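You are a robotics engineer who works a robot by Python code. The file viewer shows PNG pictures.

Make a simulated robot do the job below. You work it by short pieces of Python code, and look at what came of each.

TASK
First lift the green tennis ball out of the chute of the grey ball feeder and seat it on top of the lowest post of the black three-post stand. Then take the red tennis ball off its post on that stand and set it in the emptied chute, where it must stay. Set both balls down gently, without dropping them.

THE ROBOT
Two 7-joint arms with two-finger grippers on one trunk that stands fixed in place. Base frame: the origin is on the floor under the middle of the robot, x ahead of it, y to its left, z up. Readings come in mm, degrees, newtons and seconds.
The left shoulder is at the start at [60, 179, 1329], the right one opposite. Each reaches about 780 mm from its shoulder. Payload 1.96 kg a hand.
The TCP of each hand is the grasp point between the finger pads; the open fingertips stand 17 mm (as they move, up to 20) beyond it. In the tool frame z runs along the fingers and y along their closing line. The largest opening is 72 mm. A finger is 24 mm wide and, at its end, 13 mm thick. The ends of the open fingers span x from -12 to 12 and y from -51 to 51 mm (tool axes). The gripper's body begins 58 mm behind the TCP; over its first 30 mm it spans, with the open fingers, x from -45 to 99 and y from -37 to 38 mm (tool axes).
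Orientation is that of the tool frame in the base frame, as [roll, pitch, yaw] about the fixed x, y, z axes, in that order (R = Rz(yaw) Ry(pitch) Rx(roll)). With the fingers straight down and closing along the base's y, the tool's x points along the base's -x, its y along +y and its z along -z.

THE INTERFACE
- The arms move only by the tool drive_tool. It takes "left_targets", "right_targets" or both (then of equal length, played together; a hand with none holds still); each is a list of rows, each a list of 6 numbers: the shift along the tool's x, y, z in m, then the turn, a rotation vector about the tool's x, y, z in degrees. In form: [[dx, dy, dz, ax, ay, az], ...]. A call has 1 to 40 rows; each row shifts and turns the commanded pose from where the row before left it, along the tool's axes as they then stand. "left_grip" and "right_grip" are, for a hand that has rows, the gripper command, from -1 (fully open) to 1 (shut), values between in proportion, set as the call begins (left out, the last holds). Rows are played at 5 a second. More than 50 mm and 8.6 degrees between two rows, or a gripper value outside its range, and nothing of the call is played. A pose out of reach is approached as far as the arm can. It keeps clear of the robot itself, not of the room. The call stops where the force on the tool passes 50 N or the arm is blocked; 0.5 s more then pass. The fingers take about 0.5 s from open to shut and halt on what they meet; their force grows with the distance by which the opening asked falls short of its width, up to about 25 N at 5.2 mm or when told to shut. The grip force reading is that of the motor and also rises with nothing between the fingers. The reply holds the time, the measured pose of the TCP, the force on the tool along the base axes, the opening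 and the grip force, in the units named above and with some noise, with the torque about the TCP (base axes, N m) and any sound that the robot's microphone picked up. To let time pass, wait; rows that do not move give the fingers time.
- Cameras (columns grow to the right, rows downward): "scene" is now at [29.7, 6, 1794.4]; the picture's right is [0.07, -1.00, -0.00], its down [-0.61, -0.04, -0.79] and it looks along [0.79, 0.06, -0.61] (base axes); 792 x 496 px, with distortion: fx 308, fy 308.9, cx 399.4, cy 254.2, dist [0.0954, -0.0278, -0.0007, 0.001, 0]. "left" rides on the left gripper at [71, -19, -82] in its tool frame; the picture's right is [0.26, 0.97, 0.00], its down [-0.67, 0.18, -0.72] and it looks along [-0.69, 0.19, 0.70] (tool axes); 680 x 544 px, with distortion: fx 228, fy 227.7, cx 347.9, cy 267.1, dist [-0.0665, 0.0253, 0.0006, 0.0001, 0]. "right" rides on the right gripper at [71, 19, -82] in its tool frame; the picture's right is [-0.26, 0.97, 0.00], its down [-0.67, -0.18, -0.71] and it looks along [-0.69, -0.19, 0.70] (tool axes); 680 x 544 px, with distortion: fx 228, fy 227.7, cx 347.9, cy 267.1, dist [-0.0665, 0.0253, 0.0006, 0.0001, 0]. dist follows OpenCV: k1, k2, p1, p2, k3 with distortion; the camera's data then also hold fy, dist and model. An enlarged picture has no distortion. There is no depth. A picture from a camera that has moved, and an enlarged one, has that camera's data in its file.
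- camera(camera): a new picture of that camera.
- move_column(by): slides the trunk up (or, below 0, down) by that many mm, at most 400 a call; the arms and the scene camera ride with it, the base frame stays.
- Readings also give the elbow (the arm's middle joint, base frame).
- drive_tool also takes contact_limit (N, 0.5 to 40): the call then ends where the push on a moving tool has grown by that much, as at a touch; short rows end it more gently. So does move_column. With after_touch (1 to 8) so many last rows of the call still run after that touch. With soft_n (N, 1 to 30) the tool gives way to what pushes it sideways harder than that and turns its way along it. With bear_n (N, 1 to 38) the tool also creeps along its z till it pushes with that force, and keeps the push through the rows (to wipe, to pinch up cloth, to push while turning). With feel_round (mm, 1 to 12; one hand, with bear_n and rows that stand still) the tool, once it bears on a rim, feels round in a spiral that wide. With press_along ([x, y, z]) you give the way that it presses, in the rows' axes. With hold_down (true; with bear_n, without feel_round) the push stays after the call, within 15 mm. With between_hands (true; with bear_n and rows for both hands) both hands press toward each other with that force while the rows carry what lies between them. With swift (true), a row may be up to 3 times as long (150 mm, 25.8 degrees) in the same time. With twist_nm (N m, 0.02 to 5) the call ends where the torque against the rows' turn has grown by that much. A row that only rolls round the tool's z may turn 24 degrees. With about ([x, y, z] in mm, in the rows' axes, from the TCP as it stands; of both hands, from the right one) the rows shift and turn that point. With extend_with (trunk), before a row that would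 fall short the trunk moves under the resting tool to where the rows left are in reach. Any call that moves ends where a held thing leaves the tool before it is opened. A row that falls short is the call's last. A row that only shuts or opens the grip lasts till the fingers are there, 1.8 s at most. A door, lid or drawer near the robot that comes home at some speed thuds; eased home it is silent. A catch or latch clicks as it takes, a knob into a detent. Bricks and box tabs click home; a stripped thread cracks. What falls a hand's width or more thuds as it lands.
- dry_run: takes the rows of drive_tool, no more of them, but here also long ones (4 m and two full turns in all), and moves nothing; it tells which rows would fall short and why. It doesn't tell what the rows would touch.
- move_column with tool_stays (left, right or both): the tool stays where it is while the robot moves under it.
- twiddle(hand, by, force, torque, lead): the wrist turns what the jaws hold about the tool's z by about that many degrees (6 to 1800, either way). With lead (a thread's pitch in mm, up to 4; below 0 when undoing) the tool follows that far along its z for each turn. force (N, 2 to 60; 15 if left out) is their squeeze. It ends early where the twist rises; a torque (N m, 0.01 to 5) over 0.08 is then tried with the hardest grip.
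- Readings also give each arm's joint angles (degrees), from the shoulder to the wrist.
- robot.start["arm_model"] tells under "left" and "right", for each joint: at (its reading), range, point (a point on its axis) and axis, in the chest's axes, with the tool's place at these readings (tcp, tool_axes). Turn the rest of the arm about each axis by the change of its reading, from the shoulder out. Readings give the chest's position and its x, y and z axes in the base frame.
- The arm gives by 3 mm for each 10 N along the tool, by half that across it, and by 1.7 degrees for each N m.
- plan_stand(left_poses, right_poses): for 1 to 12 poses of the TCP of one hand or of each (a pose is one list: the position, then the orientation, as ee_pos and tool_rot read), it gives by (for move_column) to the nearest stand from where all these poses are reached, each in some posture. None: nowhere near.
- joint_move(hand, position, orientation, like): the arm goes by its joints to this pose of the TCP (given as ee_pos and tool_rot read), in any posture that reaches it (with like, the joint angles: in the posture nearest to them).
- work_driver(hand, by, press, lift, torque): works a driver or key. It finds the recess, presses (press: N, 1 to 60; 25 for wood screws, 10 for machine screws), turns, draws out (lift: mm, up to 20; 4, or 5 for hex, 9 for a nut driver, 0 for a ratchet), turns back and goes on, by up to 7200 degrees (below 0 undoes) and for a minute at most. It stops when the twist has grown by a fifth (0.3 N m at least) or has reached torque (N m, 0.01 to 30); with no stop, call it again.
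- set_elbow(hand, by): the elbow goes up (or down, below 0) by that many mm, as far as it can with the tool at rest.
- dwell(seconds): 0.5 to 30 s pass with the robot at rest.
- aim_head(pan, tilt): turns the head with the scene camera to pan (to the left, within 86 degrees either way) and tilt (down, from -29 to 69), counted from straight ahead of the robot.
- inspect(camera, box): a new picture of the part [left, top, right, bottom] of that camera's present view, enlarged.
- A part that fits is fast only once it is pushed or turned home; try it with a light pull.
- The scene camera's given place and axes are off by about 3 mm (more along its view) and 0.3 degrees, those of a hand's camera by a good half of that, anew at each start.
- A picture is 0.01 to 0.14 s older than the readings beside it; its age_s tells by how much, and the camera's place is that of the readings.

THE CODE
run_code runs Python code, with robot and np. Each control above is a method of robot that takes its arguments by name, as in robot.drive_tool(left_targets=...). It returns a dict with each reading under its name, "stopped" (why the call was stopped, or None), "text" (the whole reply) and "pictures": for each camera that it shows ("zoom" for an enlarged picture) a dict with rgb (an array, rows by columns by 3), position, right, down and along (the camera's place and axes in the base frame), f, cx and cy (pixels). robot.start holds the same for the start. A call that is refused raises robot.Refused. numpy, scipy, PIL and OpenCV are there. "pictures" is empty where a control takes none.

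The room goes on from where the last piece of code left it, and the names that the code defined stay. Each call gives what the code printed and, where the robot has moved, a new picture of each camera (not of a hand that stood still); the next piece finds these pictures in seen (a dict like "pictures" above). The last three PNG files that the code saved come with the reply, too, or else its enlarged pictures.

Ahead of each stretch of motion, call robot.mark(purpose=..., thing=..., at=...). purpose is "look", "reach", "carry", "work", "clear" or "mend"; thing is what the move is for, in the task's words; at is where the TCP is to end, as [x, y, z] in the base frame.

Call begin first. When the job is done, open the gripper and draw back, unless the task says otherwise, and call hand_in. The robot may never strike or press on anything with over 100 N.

Request:
begin()

```text
The code runs in /workdir/runs/start0.
t: 0.0
left_ee_pos: [522.5, 193.1, 1483.2]
left_tool_rot: [-180.0, -0.1, -180.0]
left_wrist_force: [0.1, -0.6, -0.1]
left_torque: [0.03, 0.0, 0.0]
left_opening: 71.8
left_finger_force: 0.2
left_joint angles: [25.4, 43.0, 68.0, 37.5, 135.7, -115.1, -166.8]
left_elbow: [248.7, 232.3, 1520.8]
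right_ee_pos: [363.4, -176.2, 1543.1]
right_tool_rot: [180.0, 0.1, 179.8]
right_wrist_force: [-0.1, -0.4, -0.7]
right_torque: [0.01, 0.02, -0.01]
right_opening: 71.9
right_finger_force: 0.1
right_joint angles: [78.3, 29.3, 116.6, 75.8, 151.0, -115.2, -151.7]
right_elbow: [114.9, -286.9, 1570.9]
trunk travel left (down, up): [-874.0, 116.0]
chest position: [1.7, 0.3, 1327.0]
chest axes: [[1.0, -0.0002, -0.0018], [0.0002, 1.0, 0.0001], [0.0018, -0.0001, 1.0]]
head pan, tilt: [4.1, 37.5]
at 0 s; pictures: scene, right, left
```

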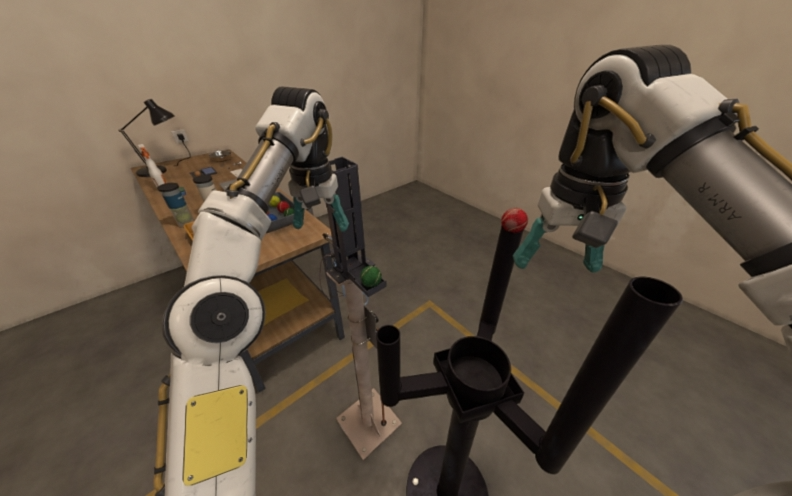

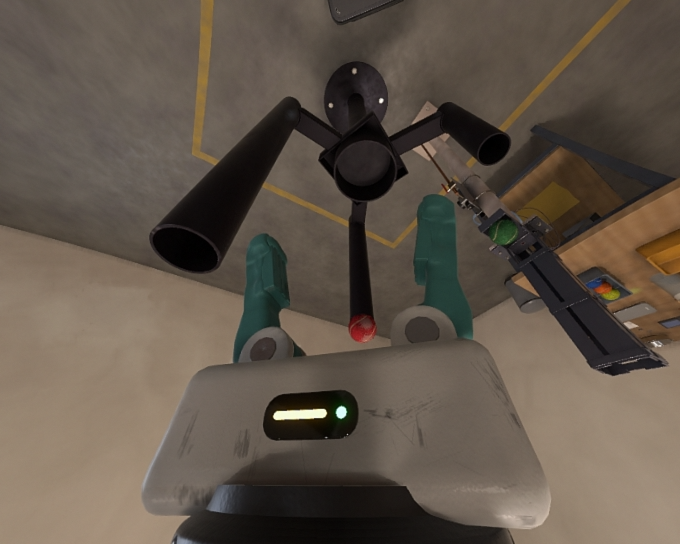

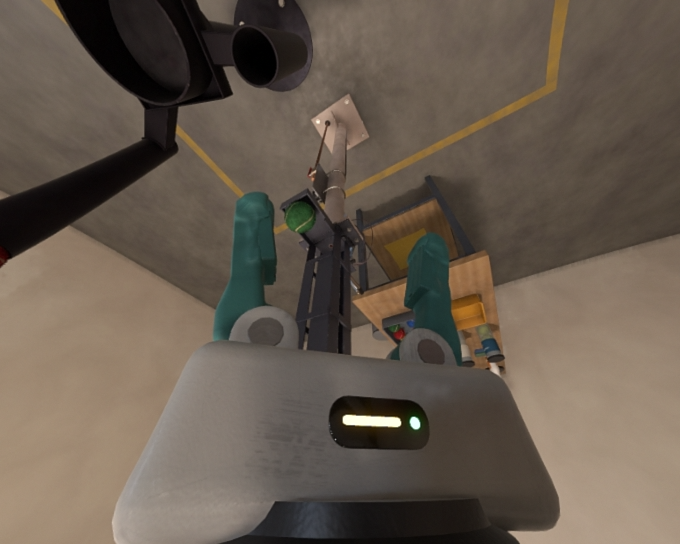

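```python
print(robot.start.keys())
for k,v in robot.start['pictures'].items():
    print(k,{a:b for a,b in v.items() if a!='rgb'})
print(robot.start['arm_model'])
z1=robot.inspect(camera='scene',box=[300,200,440,340])
z2=robot.inspect(camera='left',box=[260,160,380,280])
z3=robot.inspect(camera='right',box=[450,170,570,290])
print({a:b for a,b in z1['pictures']['zoom'].items() if a!='rgb'}, z1['pictures']['zoom']['rgb'].shape)
```

```text
dict_keys(['stopped', 'text', 't', 'left_ee_pos', 'left_tool_rot', 'left_wrist_force', 'left_torque', 'left_opening', 'left_finger_force', 'left_joint angles', 'left_elbow', 'right_ee_pos', 'right_tool_rot', 'right_wrist_force', 'right_torque', 'right_opening', 'right_finger_force', 'right_joint angles', 'right_elbow', 'trunk travel left (down, up)', 'chest position', 'chest axes', 'head pan, tilt', 'pictures', 'arm_model'])
scene {'position': array([  29.7,    6. , 1794.4]), 'right': array([ 7.090e-02, -9.975e-01, -2.000e-04]), 'down': array([-0.6082, -0.0431, -0.7927]), 'along': array([ 0.7906,  0.0563, -0.6097]), 'f': 308.0, 'cx': 399.4, 'cy': 254.2, 'fy': 308.9, 'dist': array([ 0.0954, -0.0278, -0.0007,  0.001 ,  0.    ]), 'model': 'radial', 'age_s': 0.034}
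right {'position': array([ 293.1, -156.3, 1624.9]), 'right': array([2.626e-01, 9.650e-01, 1.000e-04]), 'down': array([ 0.6746, -0.1836,  0.715 ]), 'along': array([ 0.6899, -0.1877, -0.6991]), 'f': 228.0, 'cx': 347.9, 'cy': 267.1, 'fy': 227.7, 'dist': array([-0.0665,  0.0253,  0.0006,  0.0001,  0.    ]), 'model': 'radial', 'age_s': 0.028}
left {'position': array([ 450.3,  174.5, 1564.1]), 'right': array([-2.622e-01,  9.651e-01, -1.000e-04]), 'down': array([0.6753, 0.1836, 0.7143]), 'along': array([ 0.6894,  0.1872, -0.6998]), 'f': 228.0, 'cx': 347.9, 'cy': 267.1, 'fy': 227.7, 'dist': array([-0.0665,  0.0253,  0.0006,  0.0001,  0.    ]), 'model': 'radial', 'age_s': 0.05}
{'left': {'at': [25.38, 42.99, 67.99, 37.49, 135.68, -115.1, -166.85], 'range': [[-129.0, 129.0], [-18.0, 155.0], [-147.0, 147.0], [2.0, 147.0], [-164.0, 164.0], [-115.0, 55.0], [-172.0, 172.0]], 'point': [[57.8, 178.6, -99.5], [57.6, 178.7, 0.5], [107.4, 202.3, 59.8], [245.9, 232.7, 189.4], [329.3, 237.9, 254.5], [516.8, 194.0, 345.3], [517.0, 194.0, 275.3]], 'axis': [[-0.0018, 0.0001, 1.0], [-0.4287, 0.9034, -0.0008], [-0.6148, -0.2924, -0.7325], [0.4531, 0.6292, -0.6315], [-0.8807, 0.2063, -0.4264], [-0.2277, -0.9737, -0.0007], [-0.0026, -0.0001, 1.0]], 'slides': [False, False, False, False, False, False, False], 'tcp': [517.3, 194.0, 157.3], 'tool_axes': [[-1.0, 0.0001, -0.0026], [0.0001, 1.0, 0.0001], [0.0026, 0.0001, -1.0]]}, 'right': {'at': [78.35, 29.31, 116.61, 75.78, 151.02, -115.21, -151.7], 'range': [[-129.0, 129.0], [-18.0, 155.0], [-147.0, 147.0], [2.0, 147.0], [-164.0, 164.0], [-115.0, 55.0], [-172.0, 172.0]], 'point': [[57.8, -178.5, -99.5], [57.6, -178.4, 0.5], [65.5, -217.3, 71.1], [111.4, -288.4, 243.6], [187.6, -266.4, 313.8], [357.0, -175.2, 405.0], [357.2, -175.2, 335.0]], 'axis': [[0.0018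, -0.0001, -1.0], [0.9794, 0.202, 0.0018], [0.0973, -0.4794, 0.8722], [-0.597, 0.6731, 0.4366], [0.7958, 0.4281, 0.4282], [0.4732, -0.881, 0.0014], [0.0029, 0.0, -1.0]], 'slides': [False, False, False, False, False, False, False], 'tcp': [357.6, -175.2, 217.0], 'tool_axes': [[-1.0, 0.001, -0.0029], [0.001, 1.0, 0.0], [0.0029, 0.0, -1.0]]}}
{'position': array([  29.7,    6. , 1794.4]), 'right': array([ 7.090e-02, -9.975e-01, -2.000e-04]), 'down': array([-0.6082, -0.0431, -0.7927]), 'along': array([ 0.7906,  0.0563, -0.6097]), 'f': 1105.4, 'cx': 500.1, 'cy': 193.2, 'age_s': 0.034} (498, 792, 3)
at 0 s; pictures: 002_zoom.png, 003_zoom.png, 004_zoom.png
```

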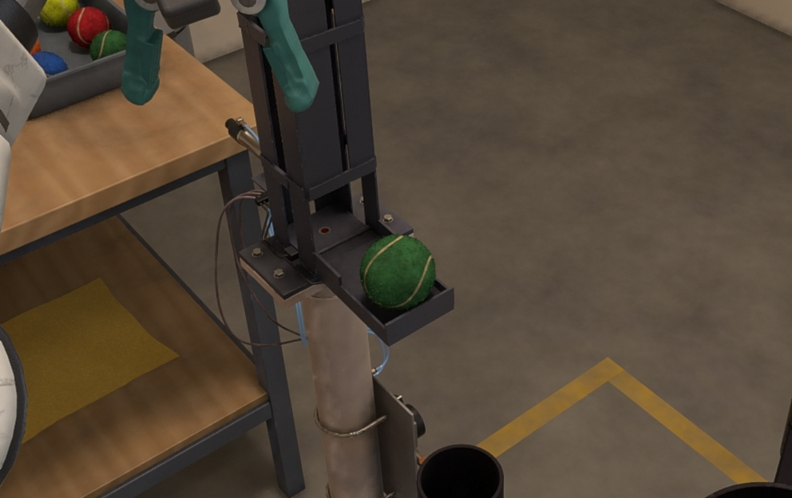

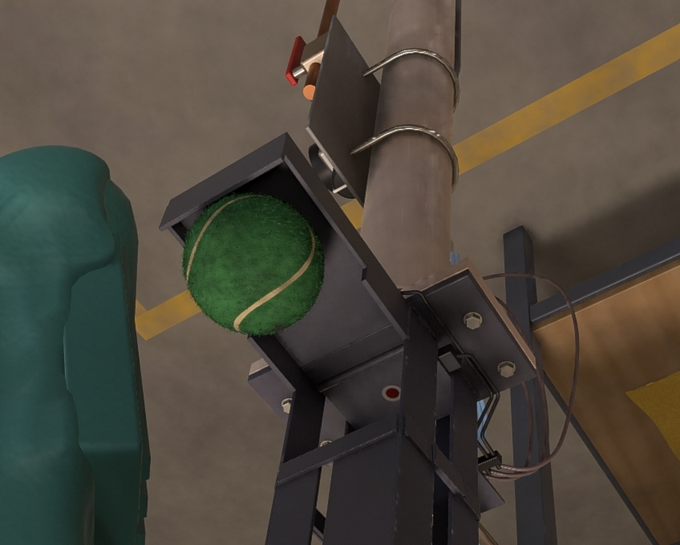

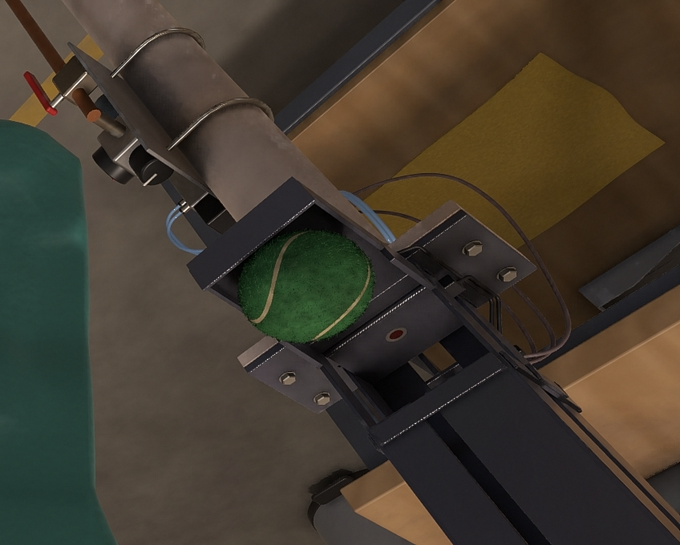

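```python
import cv2
from PIL import Image
from scipy.spatial.transform import Rotation as Rot
from scipy.optimize import least_squares
def ray(p,u,v):
    fx=p['f'];fy=p.get('fy',fx)
    if 'dist' in p and p['dist'] is not None:
        K=np.array([[fx,0,p['cx']],[0,fy,p['cy']],[0,0,1.]])
        x,y=cv2.undistortPointsIter(np.array([[[u,v]]],float),K,np.array(p['dist']),None,None,(3,100,1e-9))[0,0]
    else:
        x=(u-p['cx'])/fx;y=(v-p['cy'])/fy
    d=x*np.array(p['right'])+y*np.array(p['down'])+np.array(p['along'])
    return np.array(p['position'],float),d/np.linalg.norm(d)
def proj(p,X):
    X=np.atleast_2d(np.array(X,float))-np.array(p['position'])
    c=np.stack([X@p['right'],X@p['down'],X@p['along']],1)
    fx=p['f'];fy=p.get('fy',fx)
    K=np.array([[fx,0,p['cx']],[0,fy,p['cy']],[0,0,1.]])
    d=np.array(p['dist']) if 'dist' in p and p['dist'] is not None else np.zeros(5)
    return cv2.projectPoints(c,np.zeros(3),np.zeros(3),K,d)[0][:,0]
def tri(rs):
    A=np.zeros((3,3));b=np.zeros(3)
    for o,d in rs:
        M=np.eye(3)-np.outer(d,d);A+=M;b+=M@o
    X=np.linalg.solve(A,b)
    return X,[round(float(np.linalg.norm(np.cross(X-o,d))),1) for o,d in rs]
Z=lambda r:r['pictures']['zoom']
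G=[Z(z1),Z(z2),Z(z3)]
print(tri([ray(G[0],398,272),ray(G[1],254,264),ray(G[2],306,285)]))
S=robot.start['pictures']
print('low',tri([ray(S['scene'],388,334),ray(S['left'],254,56),ray(S['right'],494,149)]))
print('red',tri([ray(S['scene'],514,220),ray(S['right'],362,327)]))
print('near',tri([ray(S['scene'],656,292),ray(S['right'],185,250)]))
print('cup',tri([ray(S['scene'],479,364),ray(S['right'],365,170)]))
L=[Z(robot.inspect(camera='scene',box=[340,305,440,368])),Z(robot.inspect(camera='left',box=[205,10,325,106])),Z(robot.inspect(camera='right',box=[430,95,550,191]))]
```

```text
(array([ 738.63411705,  145.98349474, 1153.32139256]), [2.6, 2.8, 1.0])
low (array([ 491.67437972,   65.27760181, 1195.50360111]), [2.7, 2.8, 2.5])
red (array([ 781.06275456, -253.54768964, 1346.22603244]), [2.4, 2.4])
near (array([ 378.90444355, -326.80274454, 1478.61203295]), [0.5, 0.5])
cup (array([ 538.19364549, -176.0222791 , 1036.38984328]), [1.1, 1.1])
at 0 s; pictures: 005_zoom.png, 006_zoom.png, 007_zoom.png
```

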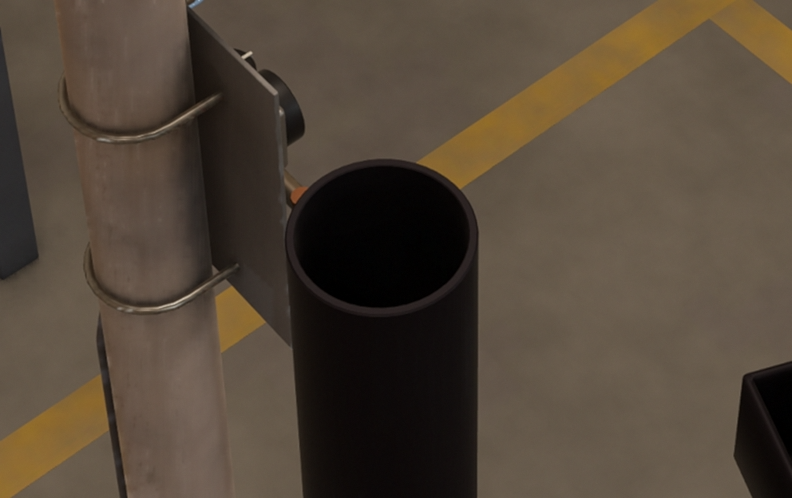

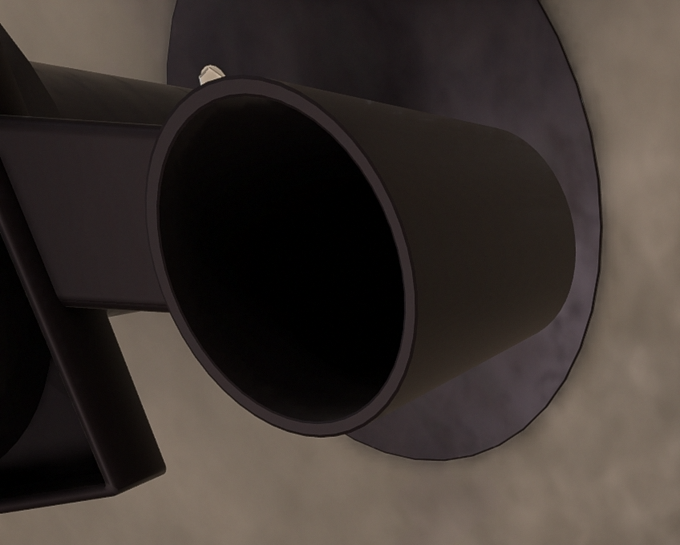

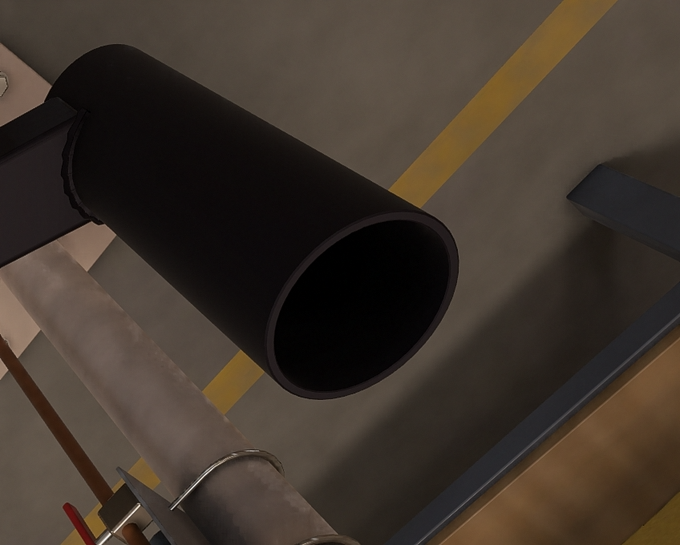

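```python
RB=[Z(robot.inspect(camera='scene',box=[465,190,565,253])),Z(robot.inspect(camera='right',box=[310,275,420,363]))]
TW=Z(robot.inspect(camera='scene',box=[280,145,440,305]))
```

```text
at 0 s; pictures: 008_zoom.png, 009_zoom.png, 010_zoom.png
```

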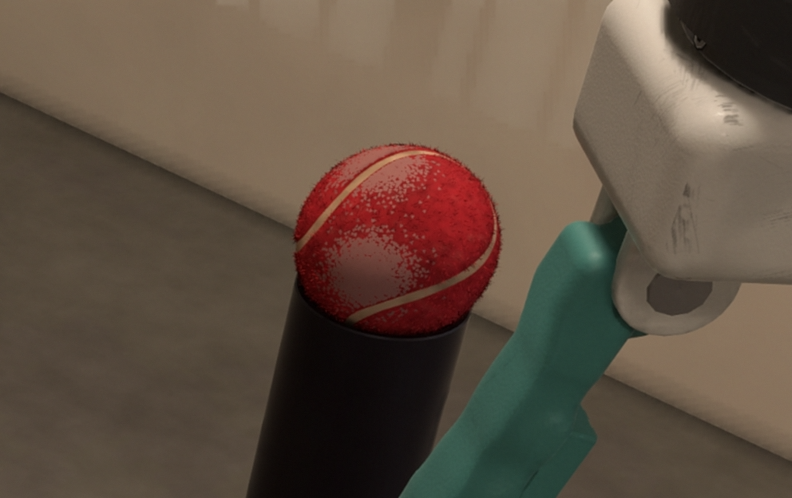

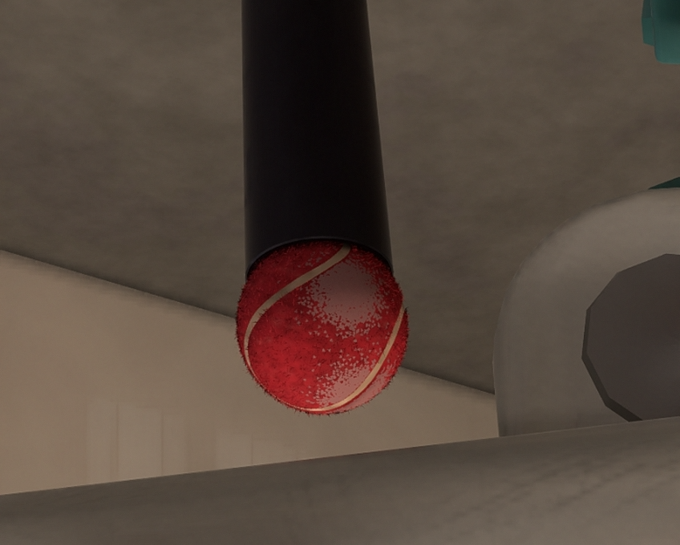

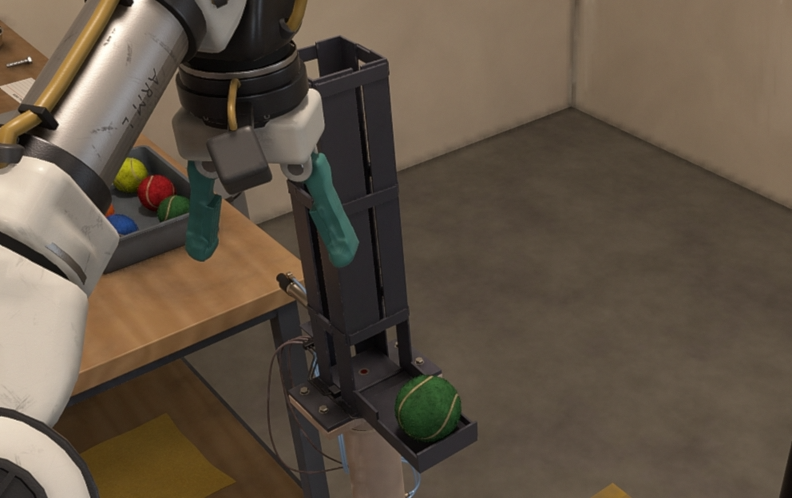

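```python
def ballmask(p,col,seed):
    im=p['rgb'].astype(float)
    im=cv2.GaussianBlur(im,(0,0),1.0)
    r,g,b=im[...,0],im[...,1],im[...,2]
    m=(g>r*1.08)&(g>b*1.15) if col=='g' else (r>g*1.55)&(r>b*1.4)&(r>35)
    m=cv2.morphologyEx(m.astype(np.uint8),cv2.MORPH_CLOSE,cv2.getStructuringElement(cv2.MORPH_ELLIPSE,(19,19)))
    n,lab=cv2.connectedComponents(m)
    cs,_=cv2.findContours(m,cv2.RETR_EXTERNAL,cv2.CHAIN_APPROX_NONE)
    c=[c for c in cs if cv2.pointPolygonTest(c,(float(seed[0]),float(seed[1])),False)>0][0]
    return c[:,0].astype(float)
def cone(p,pts):
    D=np.array([ray(p,u,v)[1] for u,v in pts])
    a=D.mean(0);a/=np.linalg.norm(a)
    def res(x):
        d=x[:3]/np.linalg.norm(x[:3])
        return np.r_[(np.arccos(D@d)-x[3])*p['f'],np.linalg.norm(x[:3])-1]
    s=least_squares(res,np.r_[a,np.arccos(D@a).mean()],loss='cauchy',f_scale=1.5)
    return np.array(p['position'],float),s.x[:3]/np.linalg.norm(s.x[:3]),s.x[3],np.median(abs(s.fun))
cg=[cone(p,ballmask(p,'g',s)) for p,s in zip(G,[(398,272),(254,264),(306,285)])]
Xg,e=tri([c[:2] for c in cg]);print(Xg,e,[(2*np.sin(c[2])*np.linalg.norm(Xg-c[0]),c[3]) for c in cg])
for i,j in [(0,1),(0,2),(1,2)]: print(i,j,tri([cg[i][:2],cg[j][:2]]))
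cr=[cone(p,ballmask(p,'r',s)) for p,s in zip(RB,[(398,240),(322,328)])]
Xr,e=tri([c[:2] for c in cr]);print(Xr,e,[(2*np.sin(c[2])*np.linalg.norm(Xr-c[0]),c[3]) for c in cr])
# chute corners
pts={'endtop_near':[(386,325),(283,158),(314,201)],'endtop_far':[(454,288),(160,229),(203,290)],'endbot_near':[(388,346),(287,132),(293,177)],'endbot_far':[(454,308),(167,200),(187,266)],
'reddot':[(325,231),(392,393),(396,335)],'bolt1':[(279,272),(473,320),(474,248)],'bolt2':[(257,252),(506,369),(508,275)],'bolt3':[(388,218),(287,406),(288,379)],
'band_near_bot':[(308,200),(402,418),(497,354)],'band_far_bot':[(377,168),(279,466),(369,429)]}
P={}
for k,v in pts.items():
    P[k],e=tri([ray(p,*q) for p,q in zip(G,v)]);print(k,P[k].round(1),e)
print('low',tri([ray(L[0],382.5,237.5),ray(L[1],281,257),ray(L[2],362,305)]))
```

```text
[ 740.07517404  146.18154072 1151.53567305] [2.7, 3.1, 1.5] [(np.float64(66.52013260399637), np.float64(0.4725524835590492)), (np.float64(66.25163046954398), np.float64(0.5934818360835894)), (np.float64(66.55544945407385), np.float64(0.42285569091459757))]
0 1 (array([ 731.93977966,  146.32553039, 1160.59873538]), [2.1, 2.1])
0 2 (array([ 743.78964228,  146.66201326, 1149.93213952]), [1.4, 1.4])
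1 2 (array([ 741.04068649,  146.57684078, 1148.22385013]), [1.9, 1.9])
[ 772.35050387 -251.35691804 1352.17776533] [0.9, 0.9] [(np.float64(65.97643974116819), np.float64(0.5213099855581033)), (np.float64(66.43174542155049), np.float64(0.6836846886866448))]
endtop_near [ 693.1  150.5 1133.4] [2.6, 3.7, 1.8]
endtop_far [ 745.    98.4 1132.6] [2.1, 2.7, 0.8]
endbot_near [ 691.9  149.7 1109.9] [2.4, 3.0, 1.7]
endbot_far [ 742.    97.7 1111.1] [2.1, 2.6, 1.4]
reddot [ 824.8  229.9 1124. ] [2.3, 3.0, 1.1]
bolt1 [ 767.5  261.4 1119.3] [3.4, 3.5, 1.9]
bolt2 [ 795.7  288.8 1118.4] [2.7, 3.4, 1.6]
bolt3 [ 855.5  174.1 1118. ] [2.5, 2.8, 1.0]
band_near_bot [ 771.5  227.3 1203. ] [2.5, 2.8, 0.6]
band_far_bot [ 820.5  174.9 1202.5] [3.9, 3.3, 1.1]
low (array([ 491.80088412,   65.23245611, 1193.92598659]), [1.8, 2.7, 1.9])
at 0 s; pictures: none, as the robot has not moved
```

```python
C=[Z(robot.inspect(camera='scene',box=[335,258,395,302])),Z(robot.inspect(camera='left',box=[272,184,352,256])),Z(robot.inspect(camera='right',box=[470,200,550,266]))]
def bright(p,name,g=0.55):
    im=(255*(p['rgb']/255.)**g).astype(np.uint8);Image.fromarray(im).save(name);return im
for i,p in enumerate(C): bright(p,f'c{i}.png')
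```

```text
at 0 s; pictures: c0.png, c1.png, c2.png
```

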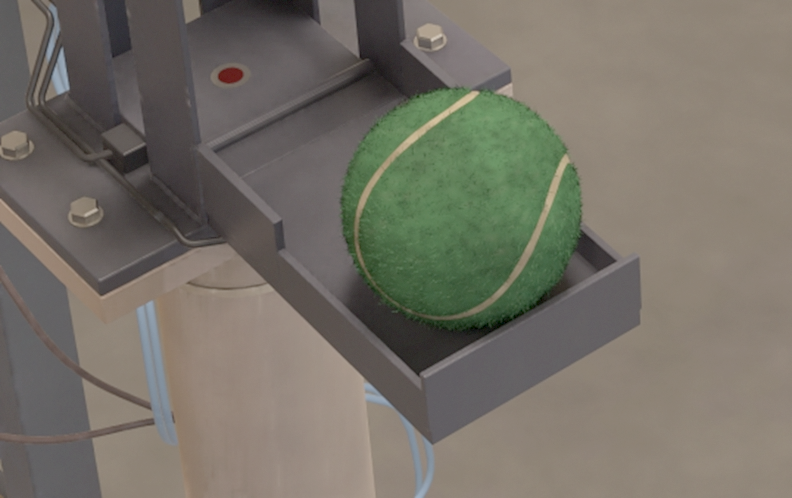

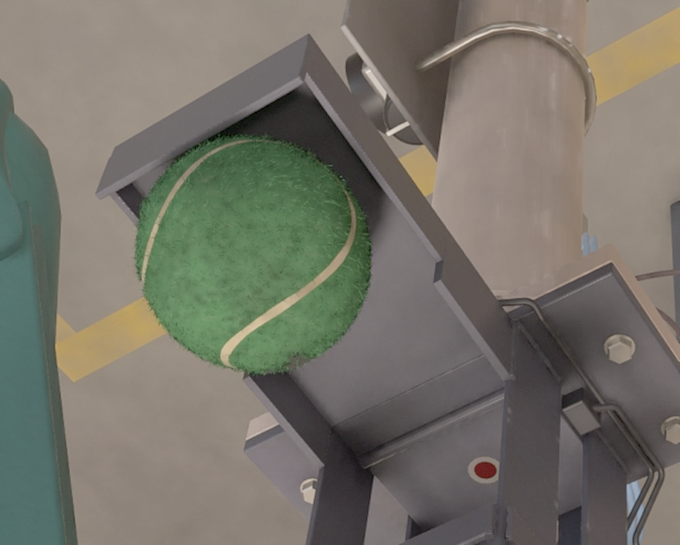

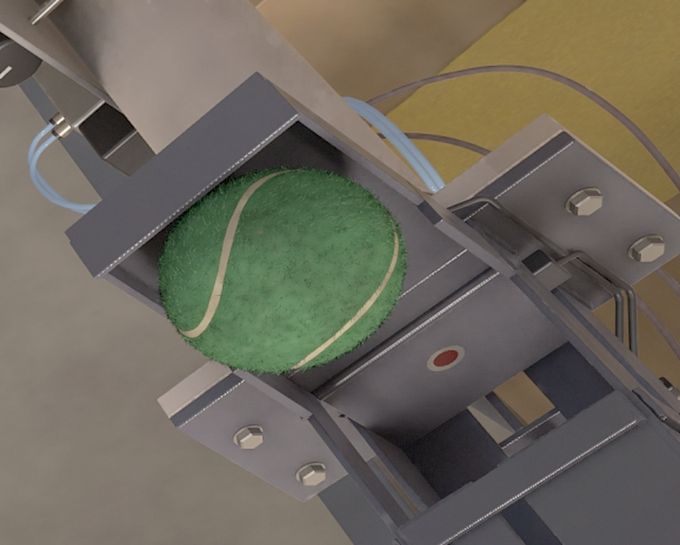

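```python
cp={'endtop_near':[(426,377),(302,75),(300,115)],'endtop_far':[(640,257),(96,192),(92,277)],'endbot_near':[(433,443),(308,33),(256,71)],'endbot_far':[(641,322),(113,147),(66,232)],
'reddot':[(231,75),(485,470),(446,357)],'bolt1':[(86,207),(620,351),(587,204)],'bolt3':[(430,33),None,(250,439)],
'step_top':[(276,221),(439,284),(440,222)],'step_bot':[(279,252),(442,262),(425,203)],'wall_tower':[(199,148),(509,378),(514,273)],'platecorner':[(104,280),(612,270),(572,139)]}
obs={k:[(i,ray(C[i],*q)) for i,q in enumerate(v) if q] for k,v in cp.items()}
obs['green']=[(i,cg[i][:2]) for i in range(3)]
obs['red']=[(0,cr[0][:2]),(2,cr[1][:2])]
obs['low']=[(0,ray(L[0],382.5,237.5)),(1,ray(L[1],281,257)),(2,ray(L[2],362,305))]
def corr(x,i,r):
    return r[0]+x[6*i:6*i+3], Rot.from_rotvec(np.radians(x[6*i+3:6*i+6])).apply(r[1])
sig=np.r_[[3]*3,[.25]*3,[1.7]*3,[.17]*3,[1.7]*3,[.17]*3]
def res(x):
    out=list(x/sig)
    for k,v in obs.items():
        rs=[corr(x,i,r) for i,r in v];X,_=tri(rs)
        for o,d in rs: out+=list(np.cross(X-o,d)/0.5)
    return np.array(out)
bx=least_squares(res,np.zeros(18)).x;print(bx.reshape(3,6).round(2))
for k,v in obs.items():
    P[k],e=tri([corr(bx,i,r) for i,r in v]);print(k,P[k].round(1),e)
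print([2*np.sin(c[2])*np.linalg.norm(P['red']-c[0]) for c in cr],[2*np.sin(c[2])*np.linalg.norm(P['green']-c[0]) for c in cg])
w=P['endtop_near']-P['endtop_far'];print('chute heading',np.degrees(np.arctan2(w[1],w[0]))-90)
w[2]=0;w/=np.linalg.norm(w);u=np.array([w[1],-w[0],0])
for k in cp: d=P[k]-P['green'];print(k,round(d@u,1),round(d@w,1),round(d[2],1))
# tower top
print(tri([corr(bx,0,ray(TW,388,60)),corr(bx,2,ray(S['right'],593,368))]))
def Rtool(psi,th,roll=0):
    # heading psi, pitched down th, camera side up
    p,t=np.radians([psi,th])
    z=np.array([np.cos(p)*np.cos(t),np.sin(p)*np.cos(t),-np.sin(t)])
    y=np.array([-np.sin(p),np.cos(p),0]);x=np.cross(y,z)
    return np.stack([x,y,z],1)@Rot.from_euler('z',roll,degrees=True).as_matrix()
print(Rtool(0,90).round(2),Rtool(0,0).round(2))
```

```text
[[-0.33 -0.8  -0.02  0.05  0.14  0.07]
 [ 1.24 -0.76 -0.29 -0.11 -0.06 -0.03]
 [-1.14  1.02  0.3   0.1   0.01  0.08]]
endtop_near [ 688.9  150.1 1137.2] [0.5, 0.6, 0.6]
endtop_far [ 741.2   98.1 1135.4] [0.0, 0.2, 0.2]
endbot_near [ 689.4  149.2 1111.6] [0.3, 0.3, 0.2]
endbot_far [ 739.5   98.3 1112.5] [0.1, 0.2, 0.1]
reddot [ 818.7  228.6 1129. ] [0.1, 0.1, 0.2]
bolt1 [ 764.7  260.6 1122.4] [0.3, 0.1, 0.2]
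bolt3 [ 851.9  174.6 1121.2] [0.2, 0.2]
step_top [ 739.4  198.7 1144.2] [0.2, 0.3, 0.1]
step_bot [ 738.3  198.7 1134.4] [0.7, 0.3, 0.5]
wall_tower [ 765.3  225.6 1147.2] [0.4, 0.3, 0.2]
platecorner [ 738.5  250.3 1118.6] [0.6, 0.5, 0.3]
green [ 736.6  146.  1154.5] [0.6, 0.4, 0.4]
red [ 760.4 -247.  1357.6] [0.1, 0.1]
low [ 491.    65.6 1194.4] [0.2, 0.1, 0.1]
[np.float64(64.9703842197959), np.float64(64.81365126366396)] [np.float64(66.2120569767229), np.float64(65.68047353095317), np.float64(66.17296438507832)]
chute heading 45.177147866337606
endtop_near -30.8 36.7 -17.2
endtop_far -30.8 -37.0 -19.0
endbot_near -31.1 35.7 -42.8
endbot_far -31.8 -35.7 -42.0
reddot 116.4 0.0 -25.5
bolt1 101.0 60.9 -32.1
bolt3 101.5 -61.6 -33.2
step_top 39.4 35.2 -10.3
step_bot 38.5 35.9 -20.1
wall_tower 76.6 35.8 -7.3
platecorner 75.3 72.2 -35.8
(array([ 815.68916451,  173.16225739, 1477.19540965]), [0.7, 0.7])
[[-1.  0.  0.]
 [ 0.  1.  0.]
 [-0.  0. -1.]] [[ 0.  0.  1.]
 [ 0.  1.  0.]
 [-1.  0.  0.]]
at 0 s; pictures: none, as the robot has not moved
```

```python
AM=robot.start['arm_model']
def fk(hand,q,chest=None,axes=None):
    m=AM[hand];chest=np.array(robot.start['chest position'] if chest is None else chest,float)
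    A=np.array(robot.start['chest axes'] if axes is None else axes).T
    R=np.eye(3);t=np.zeros(3);pts=[];axs=[];Rs=[]
    for i in range(7):
        p=np.array(m['point'][i]);a=np.array(m['axis'][i])
        pts.append(R@p+t);axs.append(R@a)
        Ri=Rot.from_rotvec(a*np.radians(q[i]-m['at'][i])).as_matrix()
        t=t+R@(p-Ri@p);R=R@Ri;Rs.append((A@R,A@t+chest))
    tcp=R@np.array(m['tcp'])+t;T=R@np.array(m['tool_axes']).T
    return A@tcp+chest,A@T,np.array(pts)@A.T+chest,np.array(axs)@A.T,Rs
for h in ['left','right']:
    f=fk(h,robot.start[h+'_joint angles']);print(h,f[0].round(1),robot.start[h+'_ee_pos']);print(f[2].round(0))
    for e in [2,10,15,20,30,40]:
        q=list(robot.start[h+'_joint angles']);q[3]=e;g=fk(h,q)[2];print(e,round(np.linalg.norm(g[5]-g[1]),1),end='; ')
    print()
# clearance of a straight right arm from the seated green ball
gb=np.array([491,65.6,1213.4]);ch=np.array([737,146,1154.])
def segd(p,a,b):
    t=np.clip((p-a)@(b-a)/((b-a)@(b-a)),0,1);return np.linalg.norm(a+t*(b-a)-p)
out=[]
for psi in range(20,70,5):
  for th in range(0,45,5):
    best=None
    for sz in range(1150,1440,10):
        R=Rtool(psi,th);w=ch-R[:,2]*(188+4)+R[:,0]*2;s=np.array([60,-179,sz])
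        d=np.linalg.norm(w-s)
        if d<=580:
            c=segd(gb,s,w)
            if best is None or c>best[0]:best=(round(c),psi,th,sz,round(d),w.round())
    if best: out.append(best)
for o in sorted(out,key=lambda o:-o[0])[:12]:print(o)
def rpy(R): return Rot.from_matrix(R).as_euler('xyz',degrees=True)
for psi,th in [(45,15),(45,20),(50,15),(40,25),(45,25),(50,20)]:
    print(psi,th,robot.plan_stand(right_poses=[list(ch-Rtool(psi,th)[:,2]*4)+list(rpy(Rtool(psi,th)))])['text'])
print(robot.plan_stand(left_poses=[[766,-249,1355]+list(rpy(Rtool(-31,0)))])['text'])
A1=Z(robot.inspect(camera='scene',box=[150,75,400,300]));A2=Z(robot.inspect(camera='scene',box=[500,30,792,300]))
```

```text
left [ 519.3  194.2 1483.3] [522.5, 193.1, 1483.2]
[[  59.  179. 1227.]
 [  59.  179. 1327.]
 [ 109.  203. 1387.]
 [ 248.  233. 1516.]
 [ 332.  238. 1581.]
 [ 519.  194. 1671.]
 [ 519.  194. 1601.]]
2 584.1; 10 586.8; 15 587.0; 20 586.2; 30 581.1; 40 571.7; 
right [ 359.7 -174.7 1543.2] [363.4, -176.2, 1543.1]
[[  59. -178. 1227.]
 [  59. -178. 1327.]
 [  67. -217. 1398.]
 [ 114. -288. 1570.]
 [ 190. -266. 1640.]
 [ 359. -175. 1731.]
 [ 360. -175. 1661.]]
2 584.1; 10 586.8; 15 587.1; 20 586.2; 30 581.2; 40 571.7; 
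(108, 45, 0, 1150, 573, array([ 601.,   10., 1152.]))
(100, 45, 5, 1150, 574, array([ 602.,   11., 1169.]))
(97, 40, 0, 1150, 567, array([ 590.,   23., 1152.]))
(94, 45, 10, 1150, 577, array([ 603.,   12., 1185.]))
(89, 40, 5, 1150, 568, array([ 590.,   23., 1169.]))
(88, 45, 15, 1170, 580, array([ 605.,   14., 1202.]))
(87, 35, 0, 1150, 562, array([ 580.,   36., 1152.]))
(82, 40, 10, 1150, 570, array([ 592.,   24., 1185.]))
(77, 30, 0, 1150, 560, array([ 571.,   50., 1152.]))
(77, 35, 5, 1150, 563, array([ 580.,   36., 1169.]))
(76, 40, 15, 1150, 575, array([ 595.,   26., 1202.]))
(73, 40, 20, 1270, 580, array([ 598.,   30., 1218.]))
45 15 by: None
45 20 by: None
50 15 by: None
40 25 by: None
45 25 by: None
50 20 by: None
solution.py:74: UserWarning: Gimbal lock detected. Setting third angle to zero since it is not possible to uniquely determine all angles.
by: None
at 0 s; pictures: scene, 021_zoom.png, 022_zoom.png
```

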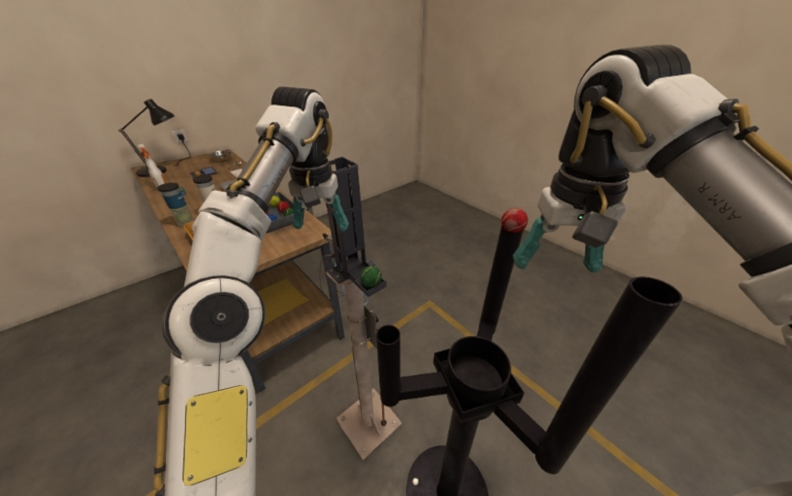

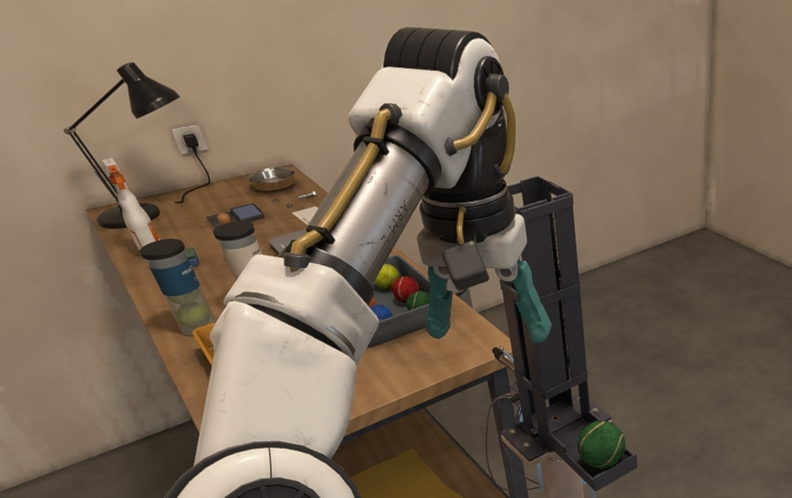

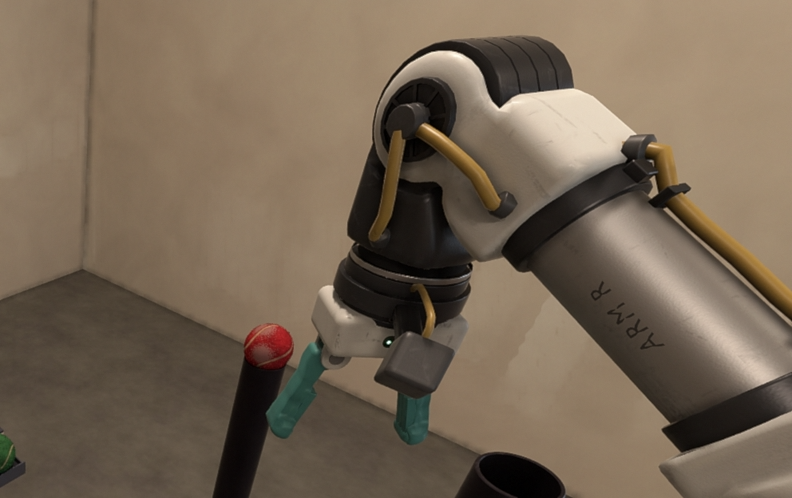

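```python
import warnings;warnings.filterwarnings('ignore')
def ps(hand,X,R): return robot.plan_stand(**{hand+'_poses':[[float(a) for a in list(X)+list(rpy(R))]]})['text']
print('right at chute')
for psi,th in [(25,3),(25,10),(25,20),(35,3),(35,10),(40,3),(45,3)]:
    print(psi,th,ps('right',ch-Rtool(psi,th)[:,2]*4,Rtool(psi,th)))
print('left at chute')
for psi,th in [(0,30),(0,40),(0,50),(15,30),(15,40),(30,25),(30,35),(45,15),(45,25)]:
    print(psi,th,ps('left',ch-Rtool(psi,th)[:,2]*4,Rtool(psi,th)))
print('right at red')
for psi,th in [(-5,10),(-5,20),(-5,30),(-5,40),(-15,25),(-20,20)]:
    print(psi,th,ps('right',np.array([768,-250,1355])-Rtool(psi,th)[:,2]*4,Rtool(psi,th)))
print(robot.dry_run(left_targets=[[0,0,0.05,0,8,0],[0,0,0.05,0,8,0]]))
```

```text
right at chute
25 3 by: None
25 10 by: None
25 20 by: None
35 3 by: None
35 10 by: None
40 3 by: None
45 3 by: None
left at chute
0 30 by: -100.0
0 40 by: 0.0
0 50 by: 0.0
15 30 by: -100.0
15 40 by: 0.0
30 25 by: -100.0
30 35 by: 0.0
45 15 by: None
45 25 by: None
right at red
-5 10 by: 0.0
-5 20 by: 100.0
-5 30 by: 100.0
-5 40 by: None
-15 25 by: 100.0
-20 20 by: 100.0
{'stopped': None, 'text': 'every row is in reach', 'every row is in reach': '', 'pictures': {}}
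at 0 s; pictures: scene
```

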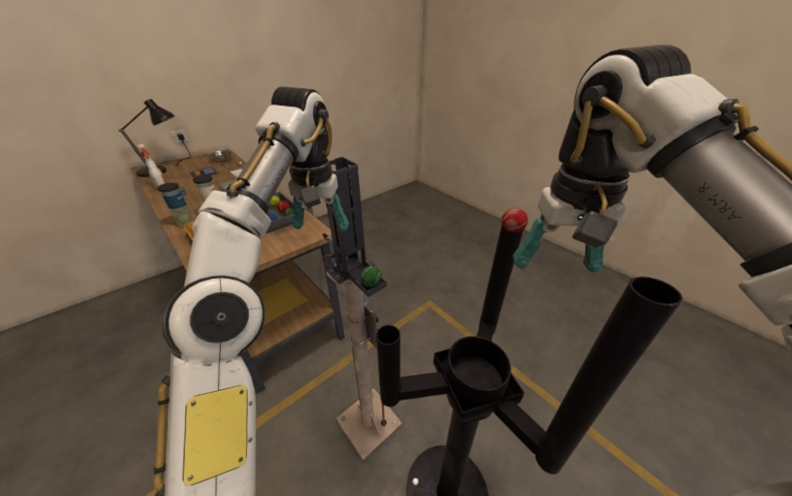

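```python
def swivel(hand,pts):
    s,e,w=pts[1],pts[3],pts[5];a=(w-s)/np.linalg.norm(w-s)
    up=np.array([0,0,1.])-a*a[2];up/=np.linalg.norm(up);out=np.cross(up,a)*(1 if hand=='left' else -1)
    return np.degrees(np.arctan2((e-s)@out,(e-s)@up))
OFF={h:np.array(robot.start[h+'_ee_pos'])-fk(h,robot.start[h+'_joint angles'])[0] for h in AM}
def ik(hand,X,R,q0,sw=None,chest=None,wq=0.02):
    rg=np.array(AM[hand]['range']);q0=np.clip(np.array(q0,float),rg[:,0]+.01,rg[:,1]-.01)
    def r(q):
        f=fk(hand,q,chest)
        o=np.r_[f[0]+OFF[hand]-X,np.degrees(Rot.from_matrix(f[1]@R.T).as_rotvec())*3,(q-q0)*wq]
        if sw is not None:o=np.r_[o,((swivel(hand,f[2])-sw+180)%360-180)*0.5]
        return o
    s=least_squares(r,q0,bounds=(rg[:,0],rg[:,1]),max_nfev=60);f=fk(hand,s.x,chest)
    return s.x,np.linalg.norm(s.fun[:6]),swivel(hand,f[2]),f[2]
qL0=robot.start['left_joint angles'];qR0=robot.start['right_joint angles']
print(swivel('left',fk('left',qL0)[2]),swivel('right',fk('right',qR0)[2]))
def show(tag,hand,X,R,q0,sws=(10,30,60)):
    for sw in sws:
        q,e,s,p=ik(hand,np.array(X,float),R,q0,sw);print(tag,q.round(0),'err',round(e,1),'sw',round(s),'elb',p[3].round(0),'wr',p[5].round(0))
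for psi,th in [(0,45),(20,45),(30,35)]:
    show(f'L chute {psi},{th}','left',ch,Rtool(psi,th),qL0)
for psi,th in [(0,60),(20,60),(-20,60)]:
    show(f'L post {psi},{th}','left',gb,Rtool(psi,th),qL0)
rd=np.array([767,-249,1355.])
for psi,th,ro in [(-5,30,0),(-5,30,-45),(10,25,-45),(20,20,-45),(20,20,-90)]:
    show(f'R red {psi},{th},{ro}','right',rd,Rtool(psi,th,ro),qR0)
```

```text
52.16294397808686 47.1961979837733
L chute 0,45 [   2.   64.   11.   58.  145.  -16. -152.] err 0.0 sw 10 elb [ 316.  183. 1417.] wr [ 601.  147. 1287.]
L chute 0,45 [  13.   67.   33.   58.  112.  -23. -135.] err 0.0 sw 30 elb [ 317.  219. 1404.] wr [ 601.  147. 1287.]
L chute 0,45 [  24.   79.   62.   58.   82.  -36. -132.] err 0.0 sw 60 elb [ 317.  259. 1364.] wr [ 601.  147. 1287.]
L chute 20,45 [  -3.   67.   11.   51.  122.  -31. -113.] err 0.0 sw 10 elb [ 321.  159. 1401.] wr [ 609.  102. 1287.]
L chute 20,45 [   6.   71.   32.   51.   99.  -39. -108.] err 0.0 sw 30 elb [ 324.  189. 1389.] wr [ 609.  102. 1287.]
L chute 20,45 [  16.   80.   61.   51.   73.  -51. -110.] err 0.0 sw 60 elb [ 326.  223. 1355.] wr [ 609.  102. 1287.]
L chute 30,35 [ -6.  70.  11.  51.  98. -39. -84.] err 0.1 sw 10 elb [ 322.  143. 1389.] wr [ 600.   70. 1262.]
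L chute 30,35 [  3.  73.  31.  51.  80. -47. -84.] err 0.0 sw 30 elb [ 327.  173. 1378.] wr [ 600.   70. 1262.]
L chute 30,35 [ 12.  83.  60.  51.  56. -58. -90.] err 0.0 sw 60 elb [ 329.  208. 1344.] wr [ 600.   70. 1262.]
L post 0,60 [  11.   19.   32.  119.  127.  -24. -117.] err 0.0 sw 10 elb [ 177.  183. 1573.] wr [ 394.   67. 1376.]
L post 0,60 [  38.   33.   65.  119.  104.  -38. -104.] err 0.0 sw 30 elb [ 204.  253. 1546.] wr [ 394.   67. 1376.]
L post 0,60 [  48.   59.   85.  119.   84.  -62. -102.] err 0.0 sw 60 elb [ 242.  329. 1462.] wr [ 394.   67. 1376.]
L post 20,60 [  3.  22.  29. 115. 123. -36. -92.] err 0.0 sw 10 elb [ 188.  168. 1567.] wr [ 400.   35. 1376.]
L post 20,60 [ 29.  34.  61. 115. 104. -50. -84.] err 0.0 sw 30 elb [ 219.  234. 1541.] wr [ 400.   35. 1376.]
L post 20,60 [ 40.  60.  83. 115.  84. -74. -82.] err 0.0 sw 60 elb [ 261.  305. 1459.] wr [ 400.   35. 1376.]
L post -20,60 [  18.   19.   34.  120.  156.  -15. -166.] err 0.0 sw 10 elb [ 174.  195. 1574.] wr [ 399.   99. 1376.]
L post -20,60 [  44.   33.   66.  120.  115.  -27. -135.] err 0.0 sw 30 elb [ 195.  267. 1547.] wr [ 400.   99. 1376.]
L post -20,60 [  54.   59.   85.  120.   90.  -51. -127.] err 0.0 sw 60 elb [ 226.  347. 1462.] wr [ 400.   99. 1376.]
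R red -5,30,0 [  12.   51.   13.   50.  161.  -20. -171.] err 0.0 sw 10 elb [ 287. -218. 1471.] wr [ 601. -233. 1449.]
R red -5,30,0 [  22.   55.   37.   50.  128.  -25. -154.] err 0.0 sw 30 elb [ 287. -247. 1460.] wr [ 601. -233. 1449.]
R red -5,30,0 [  31.   65.   68.   50.   93.  -36. -146.] err 0.0 sw 60 elb [ 290. -281. 1428.] wr [ 601. -233. 1449.]
R red -5,30,-45 [  22.   51.   33.   59.  106.  -18. -172.] err 18.2 sw 26 elb [ 278. -245. 1475.] wr [ 589. -222. 1432.]
R red -5,30,-45 [  27.   55.   45.   59.   97.  -23. -172.] err 16.6 sw 36 elb [ 279. -263. 1464.] wr [ 590. -223. 1433.]
R red -5,30,-45 [  33.   62.   63.   59.   82.  -31. -172.] err 16.7 sw 53 elb [ 281. -286. 1442.] wr [ 590. -223. 1434.]
R red 10,25,-45 [ 16.  52.  12.  51.  38.  20. -99.] err 0.1 sw 10 elb [ 285. -236. 1468.] wr [ 595. -277. 1434.]
R red 10,25,-45 [  32.   53.   42.   65.   92.   -3. -172.] err 27.3 sw 33 elb [ 269. -280. 1468.] wr [ 577. -258. 1408.]
R red 10,25,-45 [  37.   59.   56.   65.   81.  -10. -172.] err 27.9 sw 46 elb [ 268. -302. 1451.] wr [ 577. -258. 1408.]
R red 20,20,-45 [  19.   55.   12.   48.   61.   29. -125.] err 0.1 sw 10 elb [ 290. -249. 1454.] wr [ 597. -308. 1419.]
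R red 20,20,-45 [  28.   59.   35.   48.   33.   24. -113.] err 0.1 sw 30 elb [ 285. -277. 1444.] wr [ 597. -308. 1419.]
R red 20,20,-45 [ 37.  69.  66.  48. -21.  23. -85.] err 0.1 sw 59 elb [ 282. -308. 1413.] wr [ 597. -308. 1419.]
R red 20,20,-90 [  19.   55.   12.   48.   61.   29. -170.] err 0.1 sw 10 elb [ 290. -249. 1453.] wr [ 597. -308. 1419.]
R red 20,20,-90 [  28.   59.   35.   48.   32.   24. -158.] err 0.1 sw 30 elb [ 285. -277. 1443.] wr [ 597. -308. 1419.]
R red 20,20,-90 [  37.   69.   66.   48.  -21.   23. -130.] err 0.1 sw 60 elb [ 282. -308. 1413.] wr [ 597. -308. 1419.]
at 0 s; pictures: none, as the robot has not moved
```

```python
F1=Z(robot.inspect(camera='scene',box=[500,195,630,280]));F2=Z(robot.inspect(camera='scene',box=[275,175,365,235]));F3=Z(robot.inspect(camera='left',box=[200,170,480,394]))
def pose(r,h): return np.array(r[h+'_ee_pos'],float),Rot.from_euler('xyz',r[h+'_tool_rot'],degrees=True).as_matrix()
for i,(p,h) in enumerate([(F1,'right'),(F2,'left'),(F3,'left')]):
    im=bright(p,'t.png',0.7).copy();X,R=pose(robot.start,h)
    for sy in (-1,1):
        for z in (-20,0,17):
            for x in (-12,12):
                u,v=proj(p,X+R@np.array([x,36*sy,z]))[0];cv2.circle(im,(int(u),int(v)),2,(255,0,0) if z==0 else (255,255,0),-1)
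    Image.fromarray(im).save(f'f{i}.png')
```

```text
at 0 s; pictures: f1.png, t.png, f2.png
```

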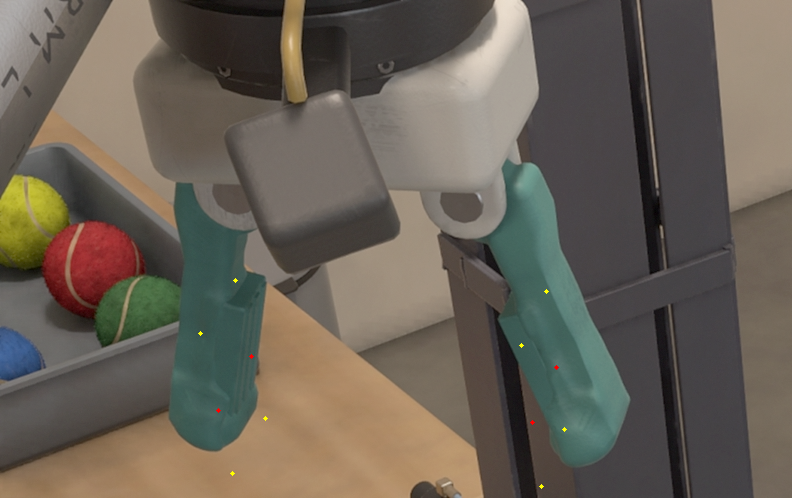

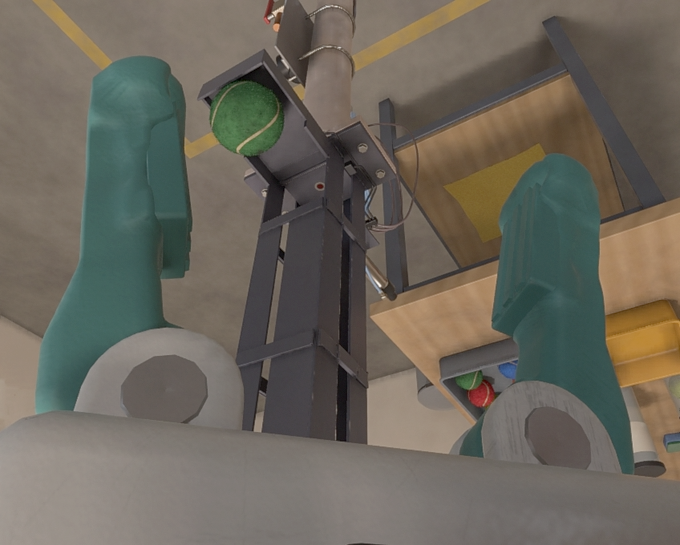

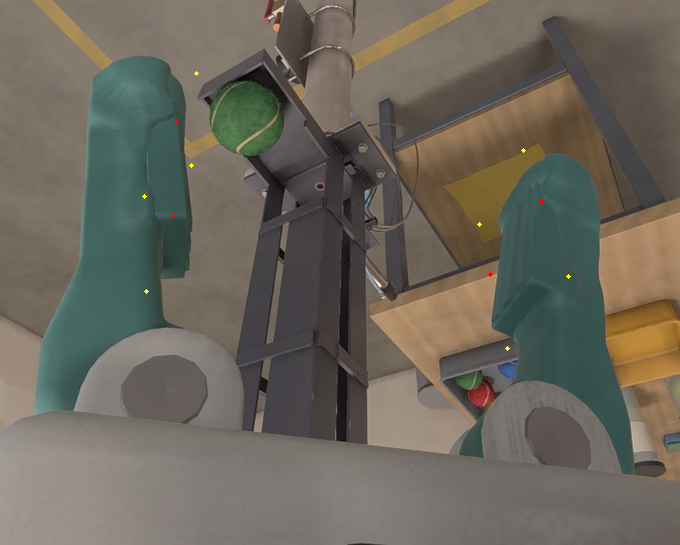

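```python
X,R=pose(robot.start,'left')
def toolray(p,uv,X,R,i=None):
    o,d=ray(p,*uv)
    if i is not None:o,d=corr(bx,i,(o,d))
    return R.T@(o-X),R.T@d
for nm,a,b in [('pivot-y',(461,206),(164,388)),('pivot+y',(232,199),(557,437)),('pad rear +y +x',(244,312),(530,283)),('pad rear +y -x',(265,281),(493,322)),('pad front +y',(226,413),(530,193))]:
    print(nm,tri([toolray(F2,a,X,R,0),toolray(F3,b,X,R,1)]))
for nm,uv in [('-y pad rear',(189,217)),('-y pad front',(172,112)),('+y pad rear',(530,283)),('+y pad front',(530,193))]:
    o,d=toolray(F3,uv,X,R);print(nm,[(o+d*(x-o[0])/d[0]).round(1) for x in (7,9)])
F4=Z(robot.inspect(camera='left',box=[215,185,325,295]));F5=Z(robot.inspect(camera='left',box=[375,220,485,330]))
_=bright(F1,'f0.png',.7);_=bright(F4,'f1.png',.6);_=bright(F5,'f2.png',.6)
```

```text
pivot-y (array([ 10.74101953, -26.40043032, -50.73318808]), [0.6, 0.6])
pivot+y (array([ 11.75144253,  23.13310576, -51.10056486]), [0.6, 0.6])
pad rear +y +x (array([ 12.30690109,  25.52539115, -24.41621089]), [0.0, 0.0])
pad rear +y -x (array([  3.82352565,  22.67061626, -27.25575952]), [0.4, 0.4])
pad front +y (array([ 8.04626267, 36.00660041,  5.32780485]), [1.0, 1.0])
-y pad rear [array([  7. , -29.7, -17.7]), array([  9. , -29.4, -19.6])]
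-y pad front [array([  7. , -38.9,   9.4]), array([  9. , -38.2,   6.7])]
+y pad rear [array([  7. ,  31.5, -18.4]), array([  9. ,  30. , -20.3])]
+y pad front [array([ 7. , 38.2,  8.7]), array([ 9. , 36.4,  5.9])]
at 0 s; pictures: f0.png, f1.png, f2.png
```

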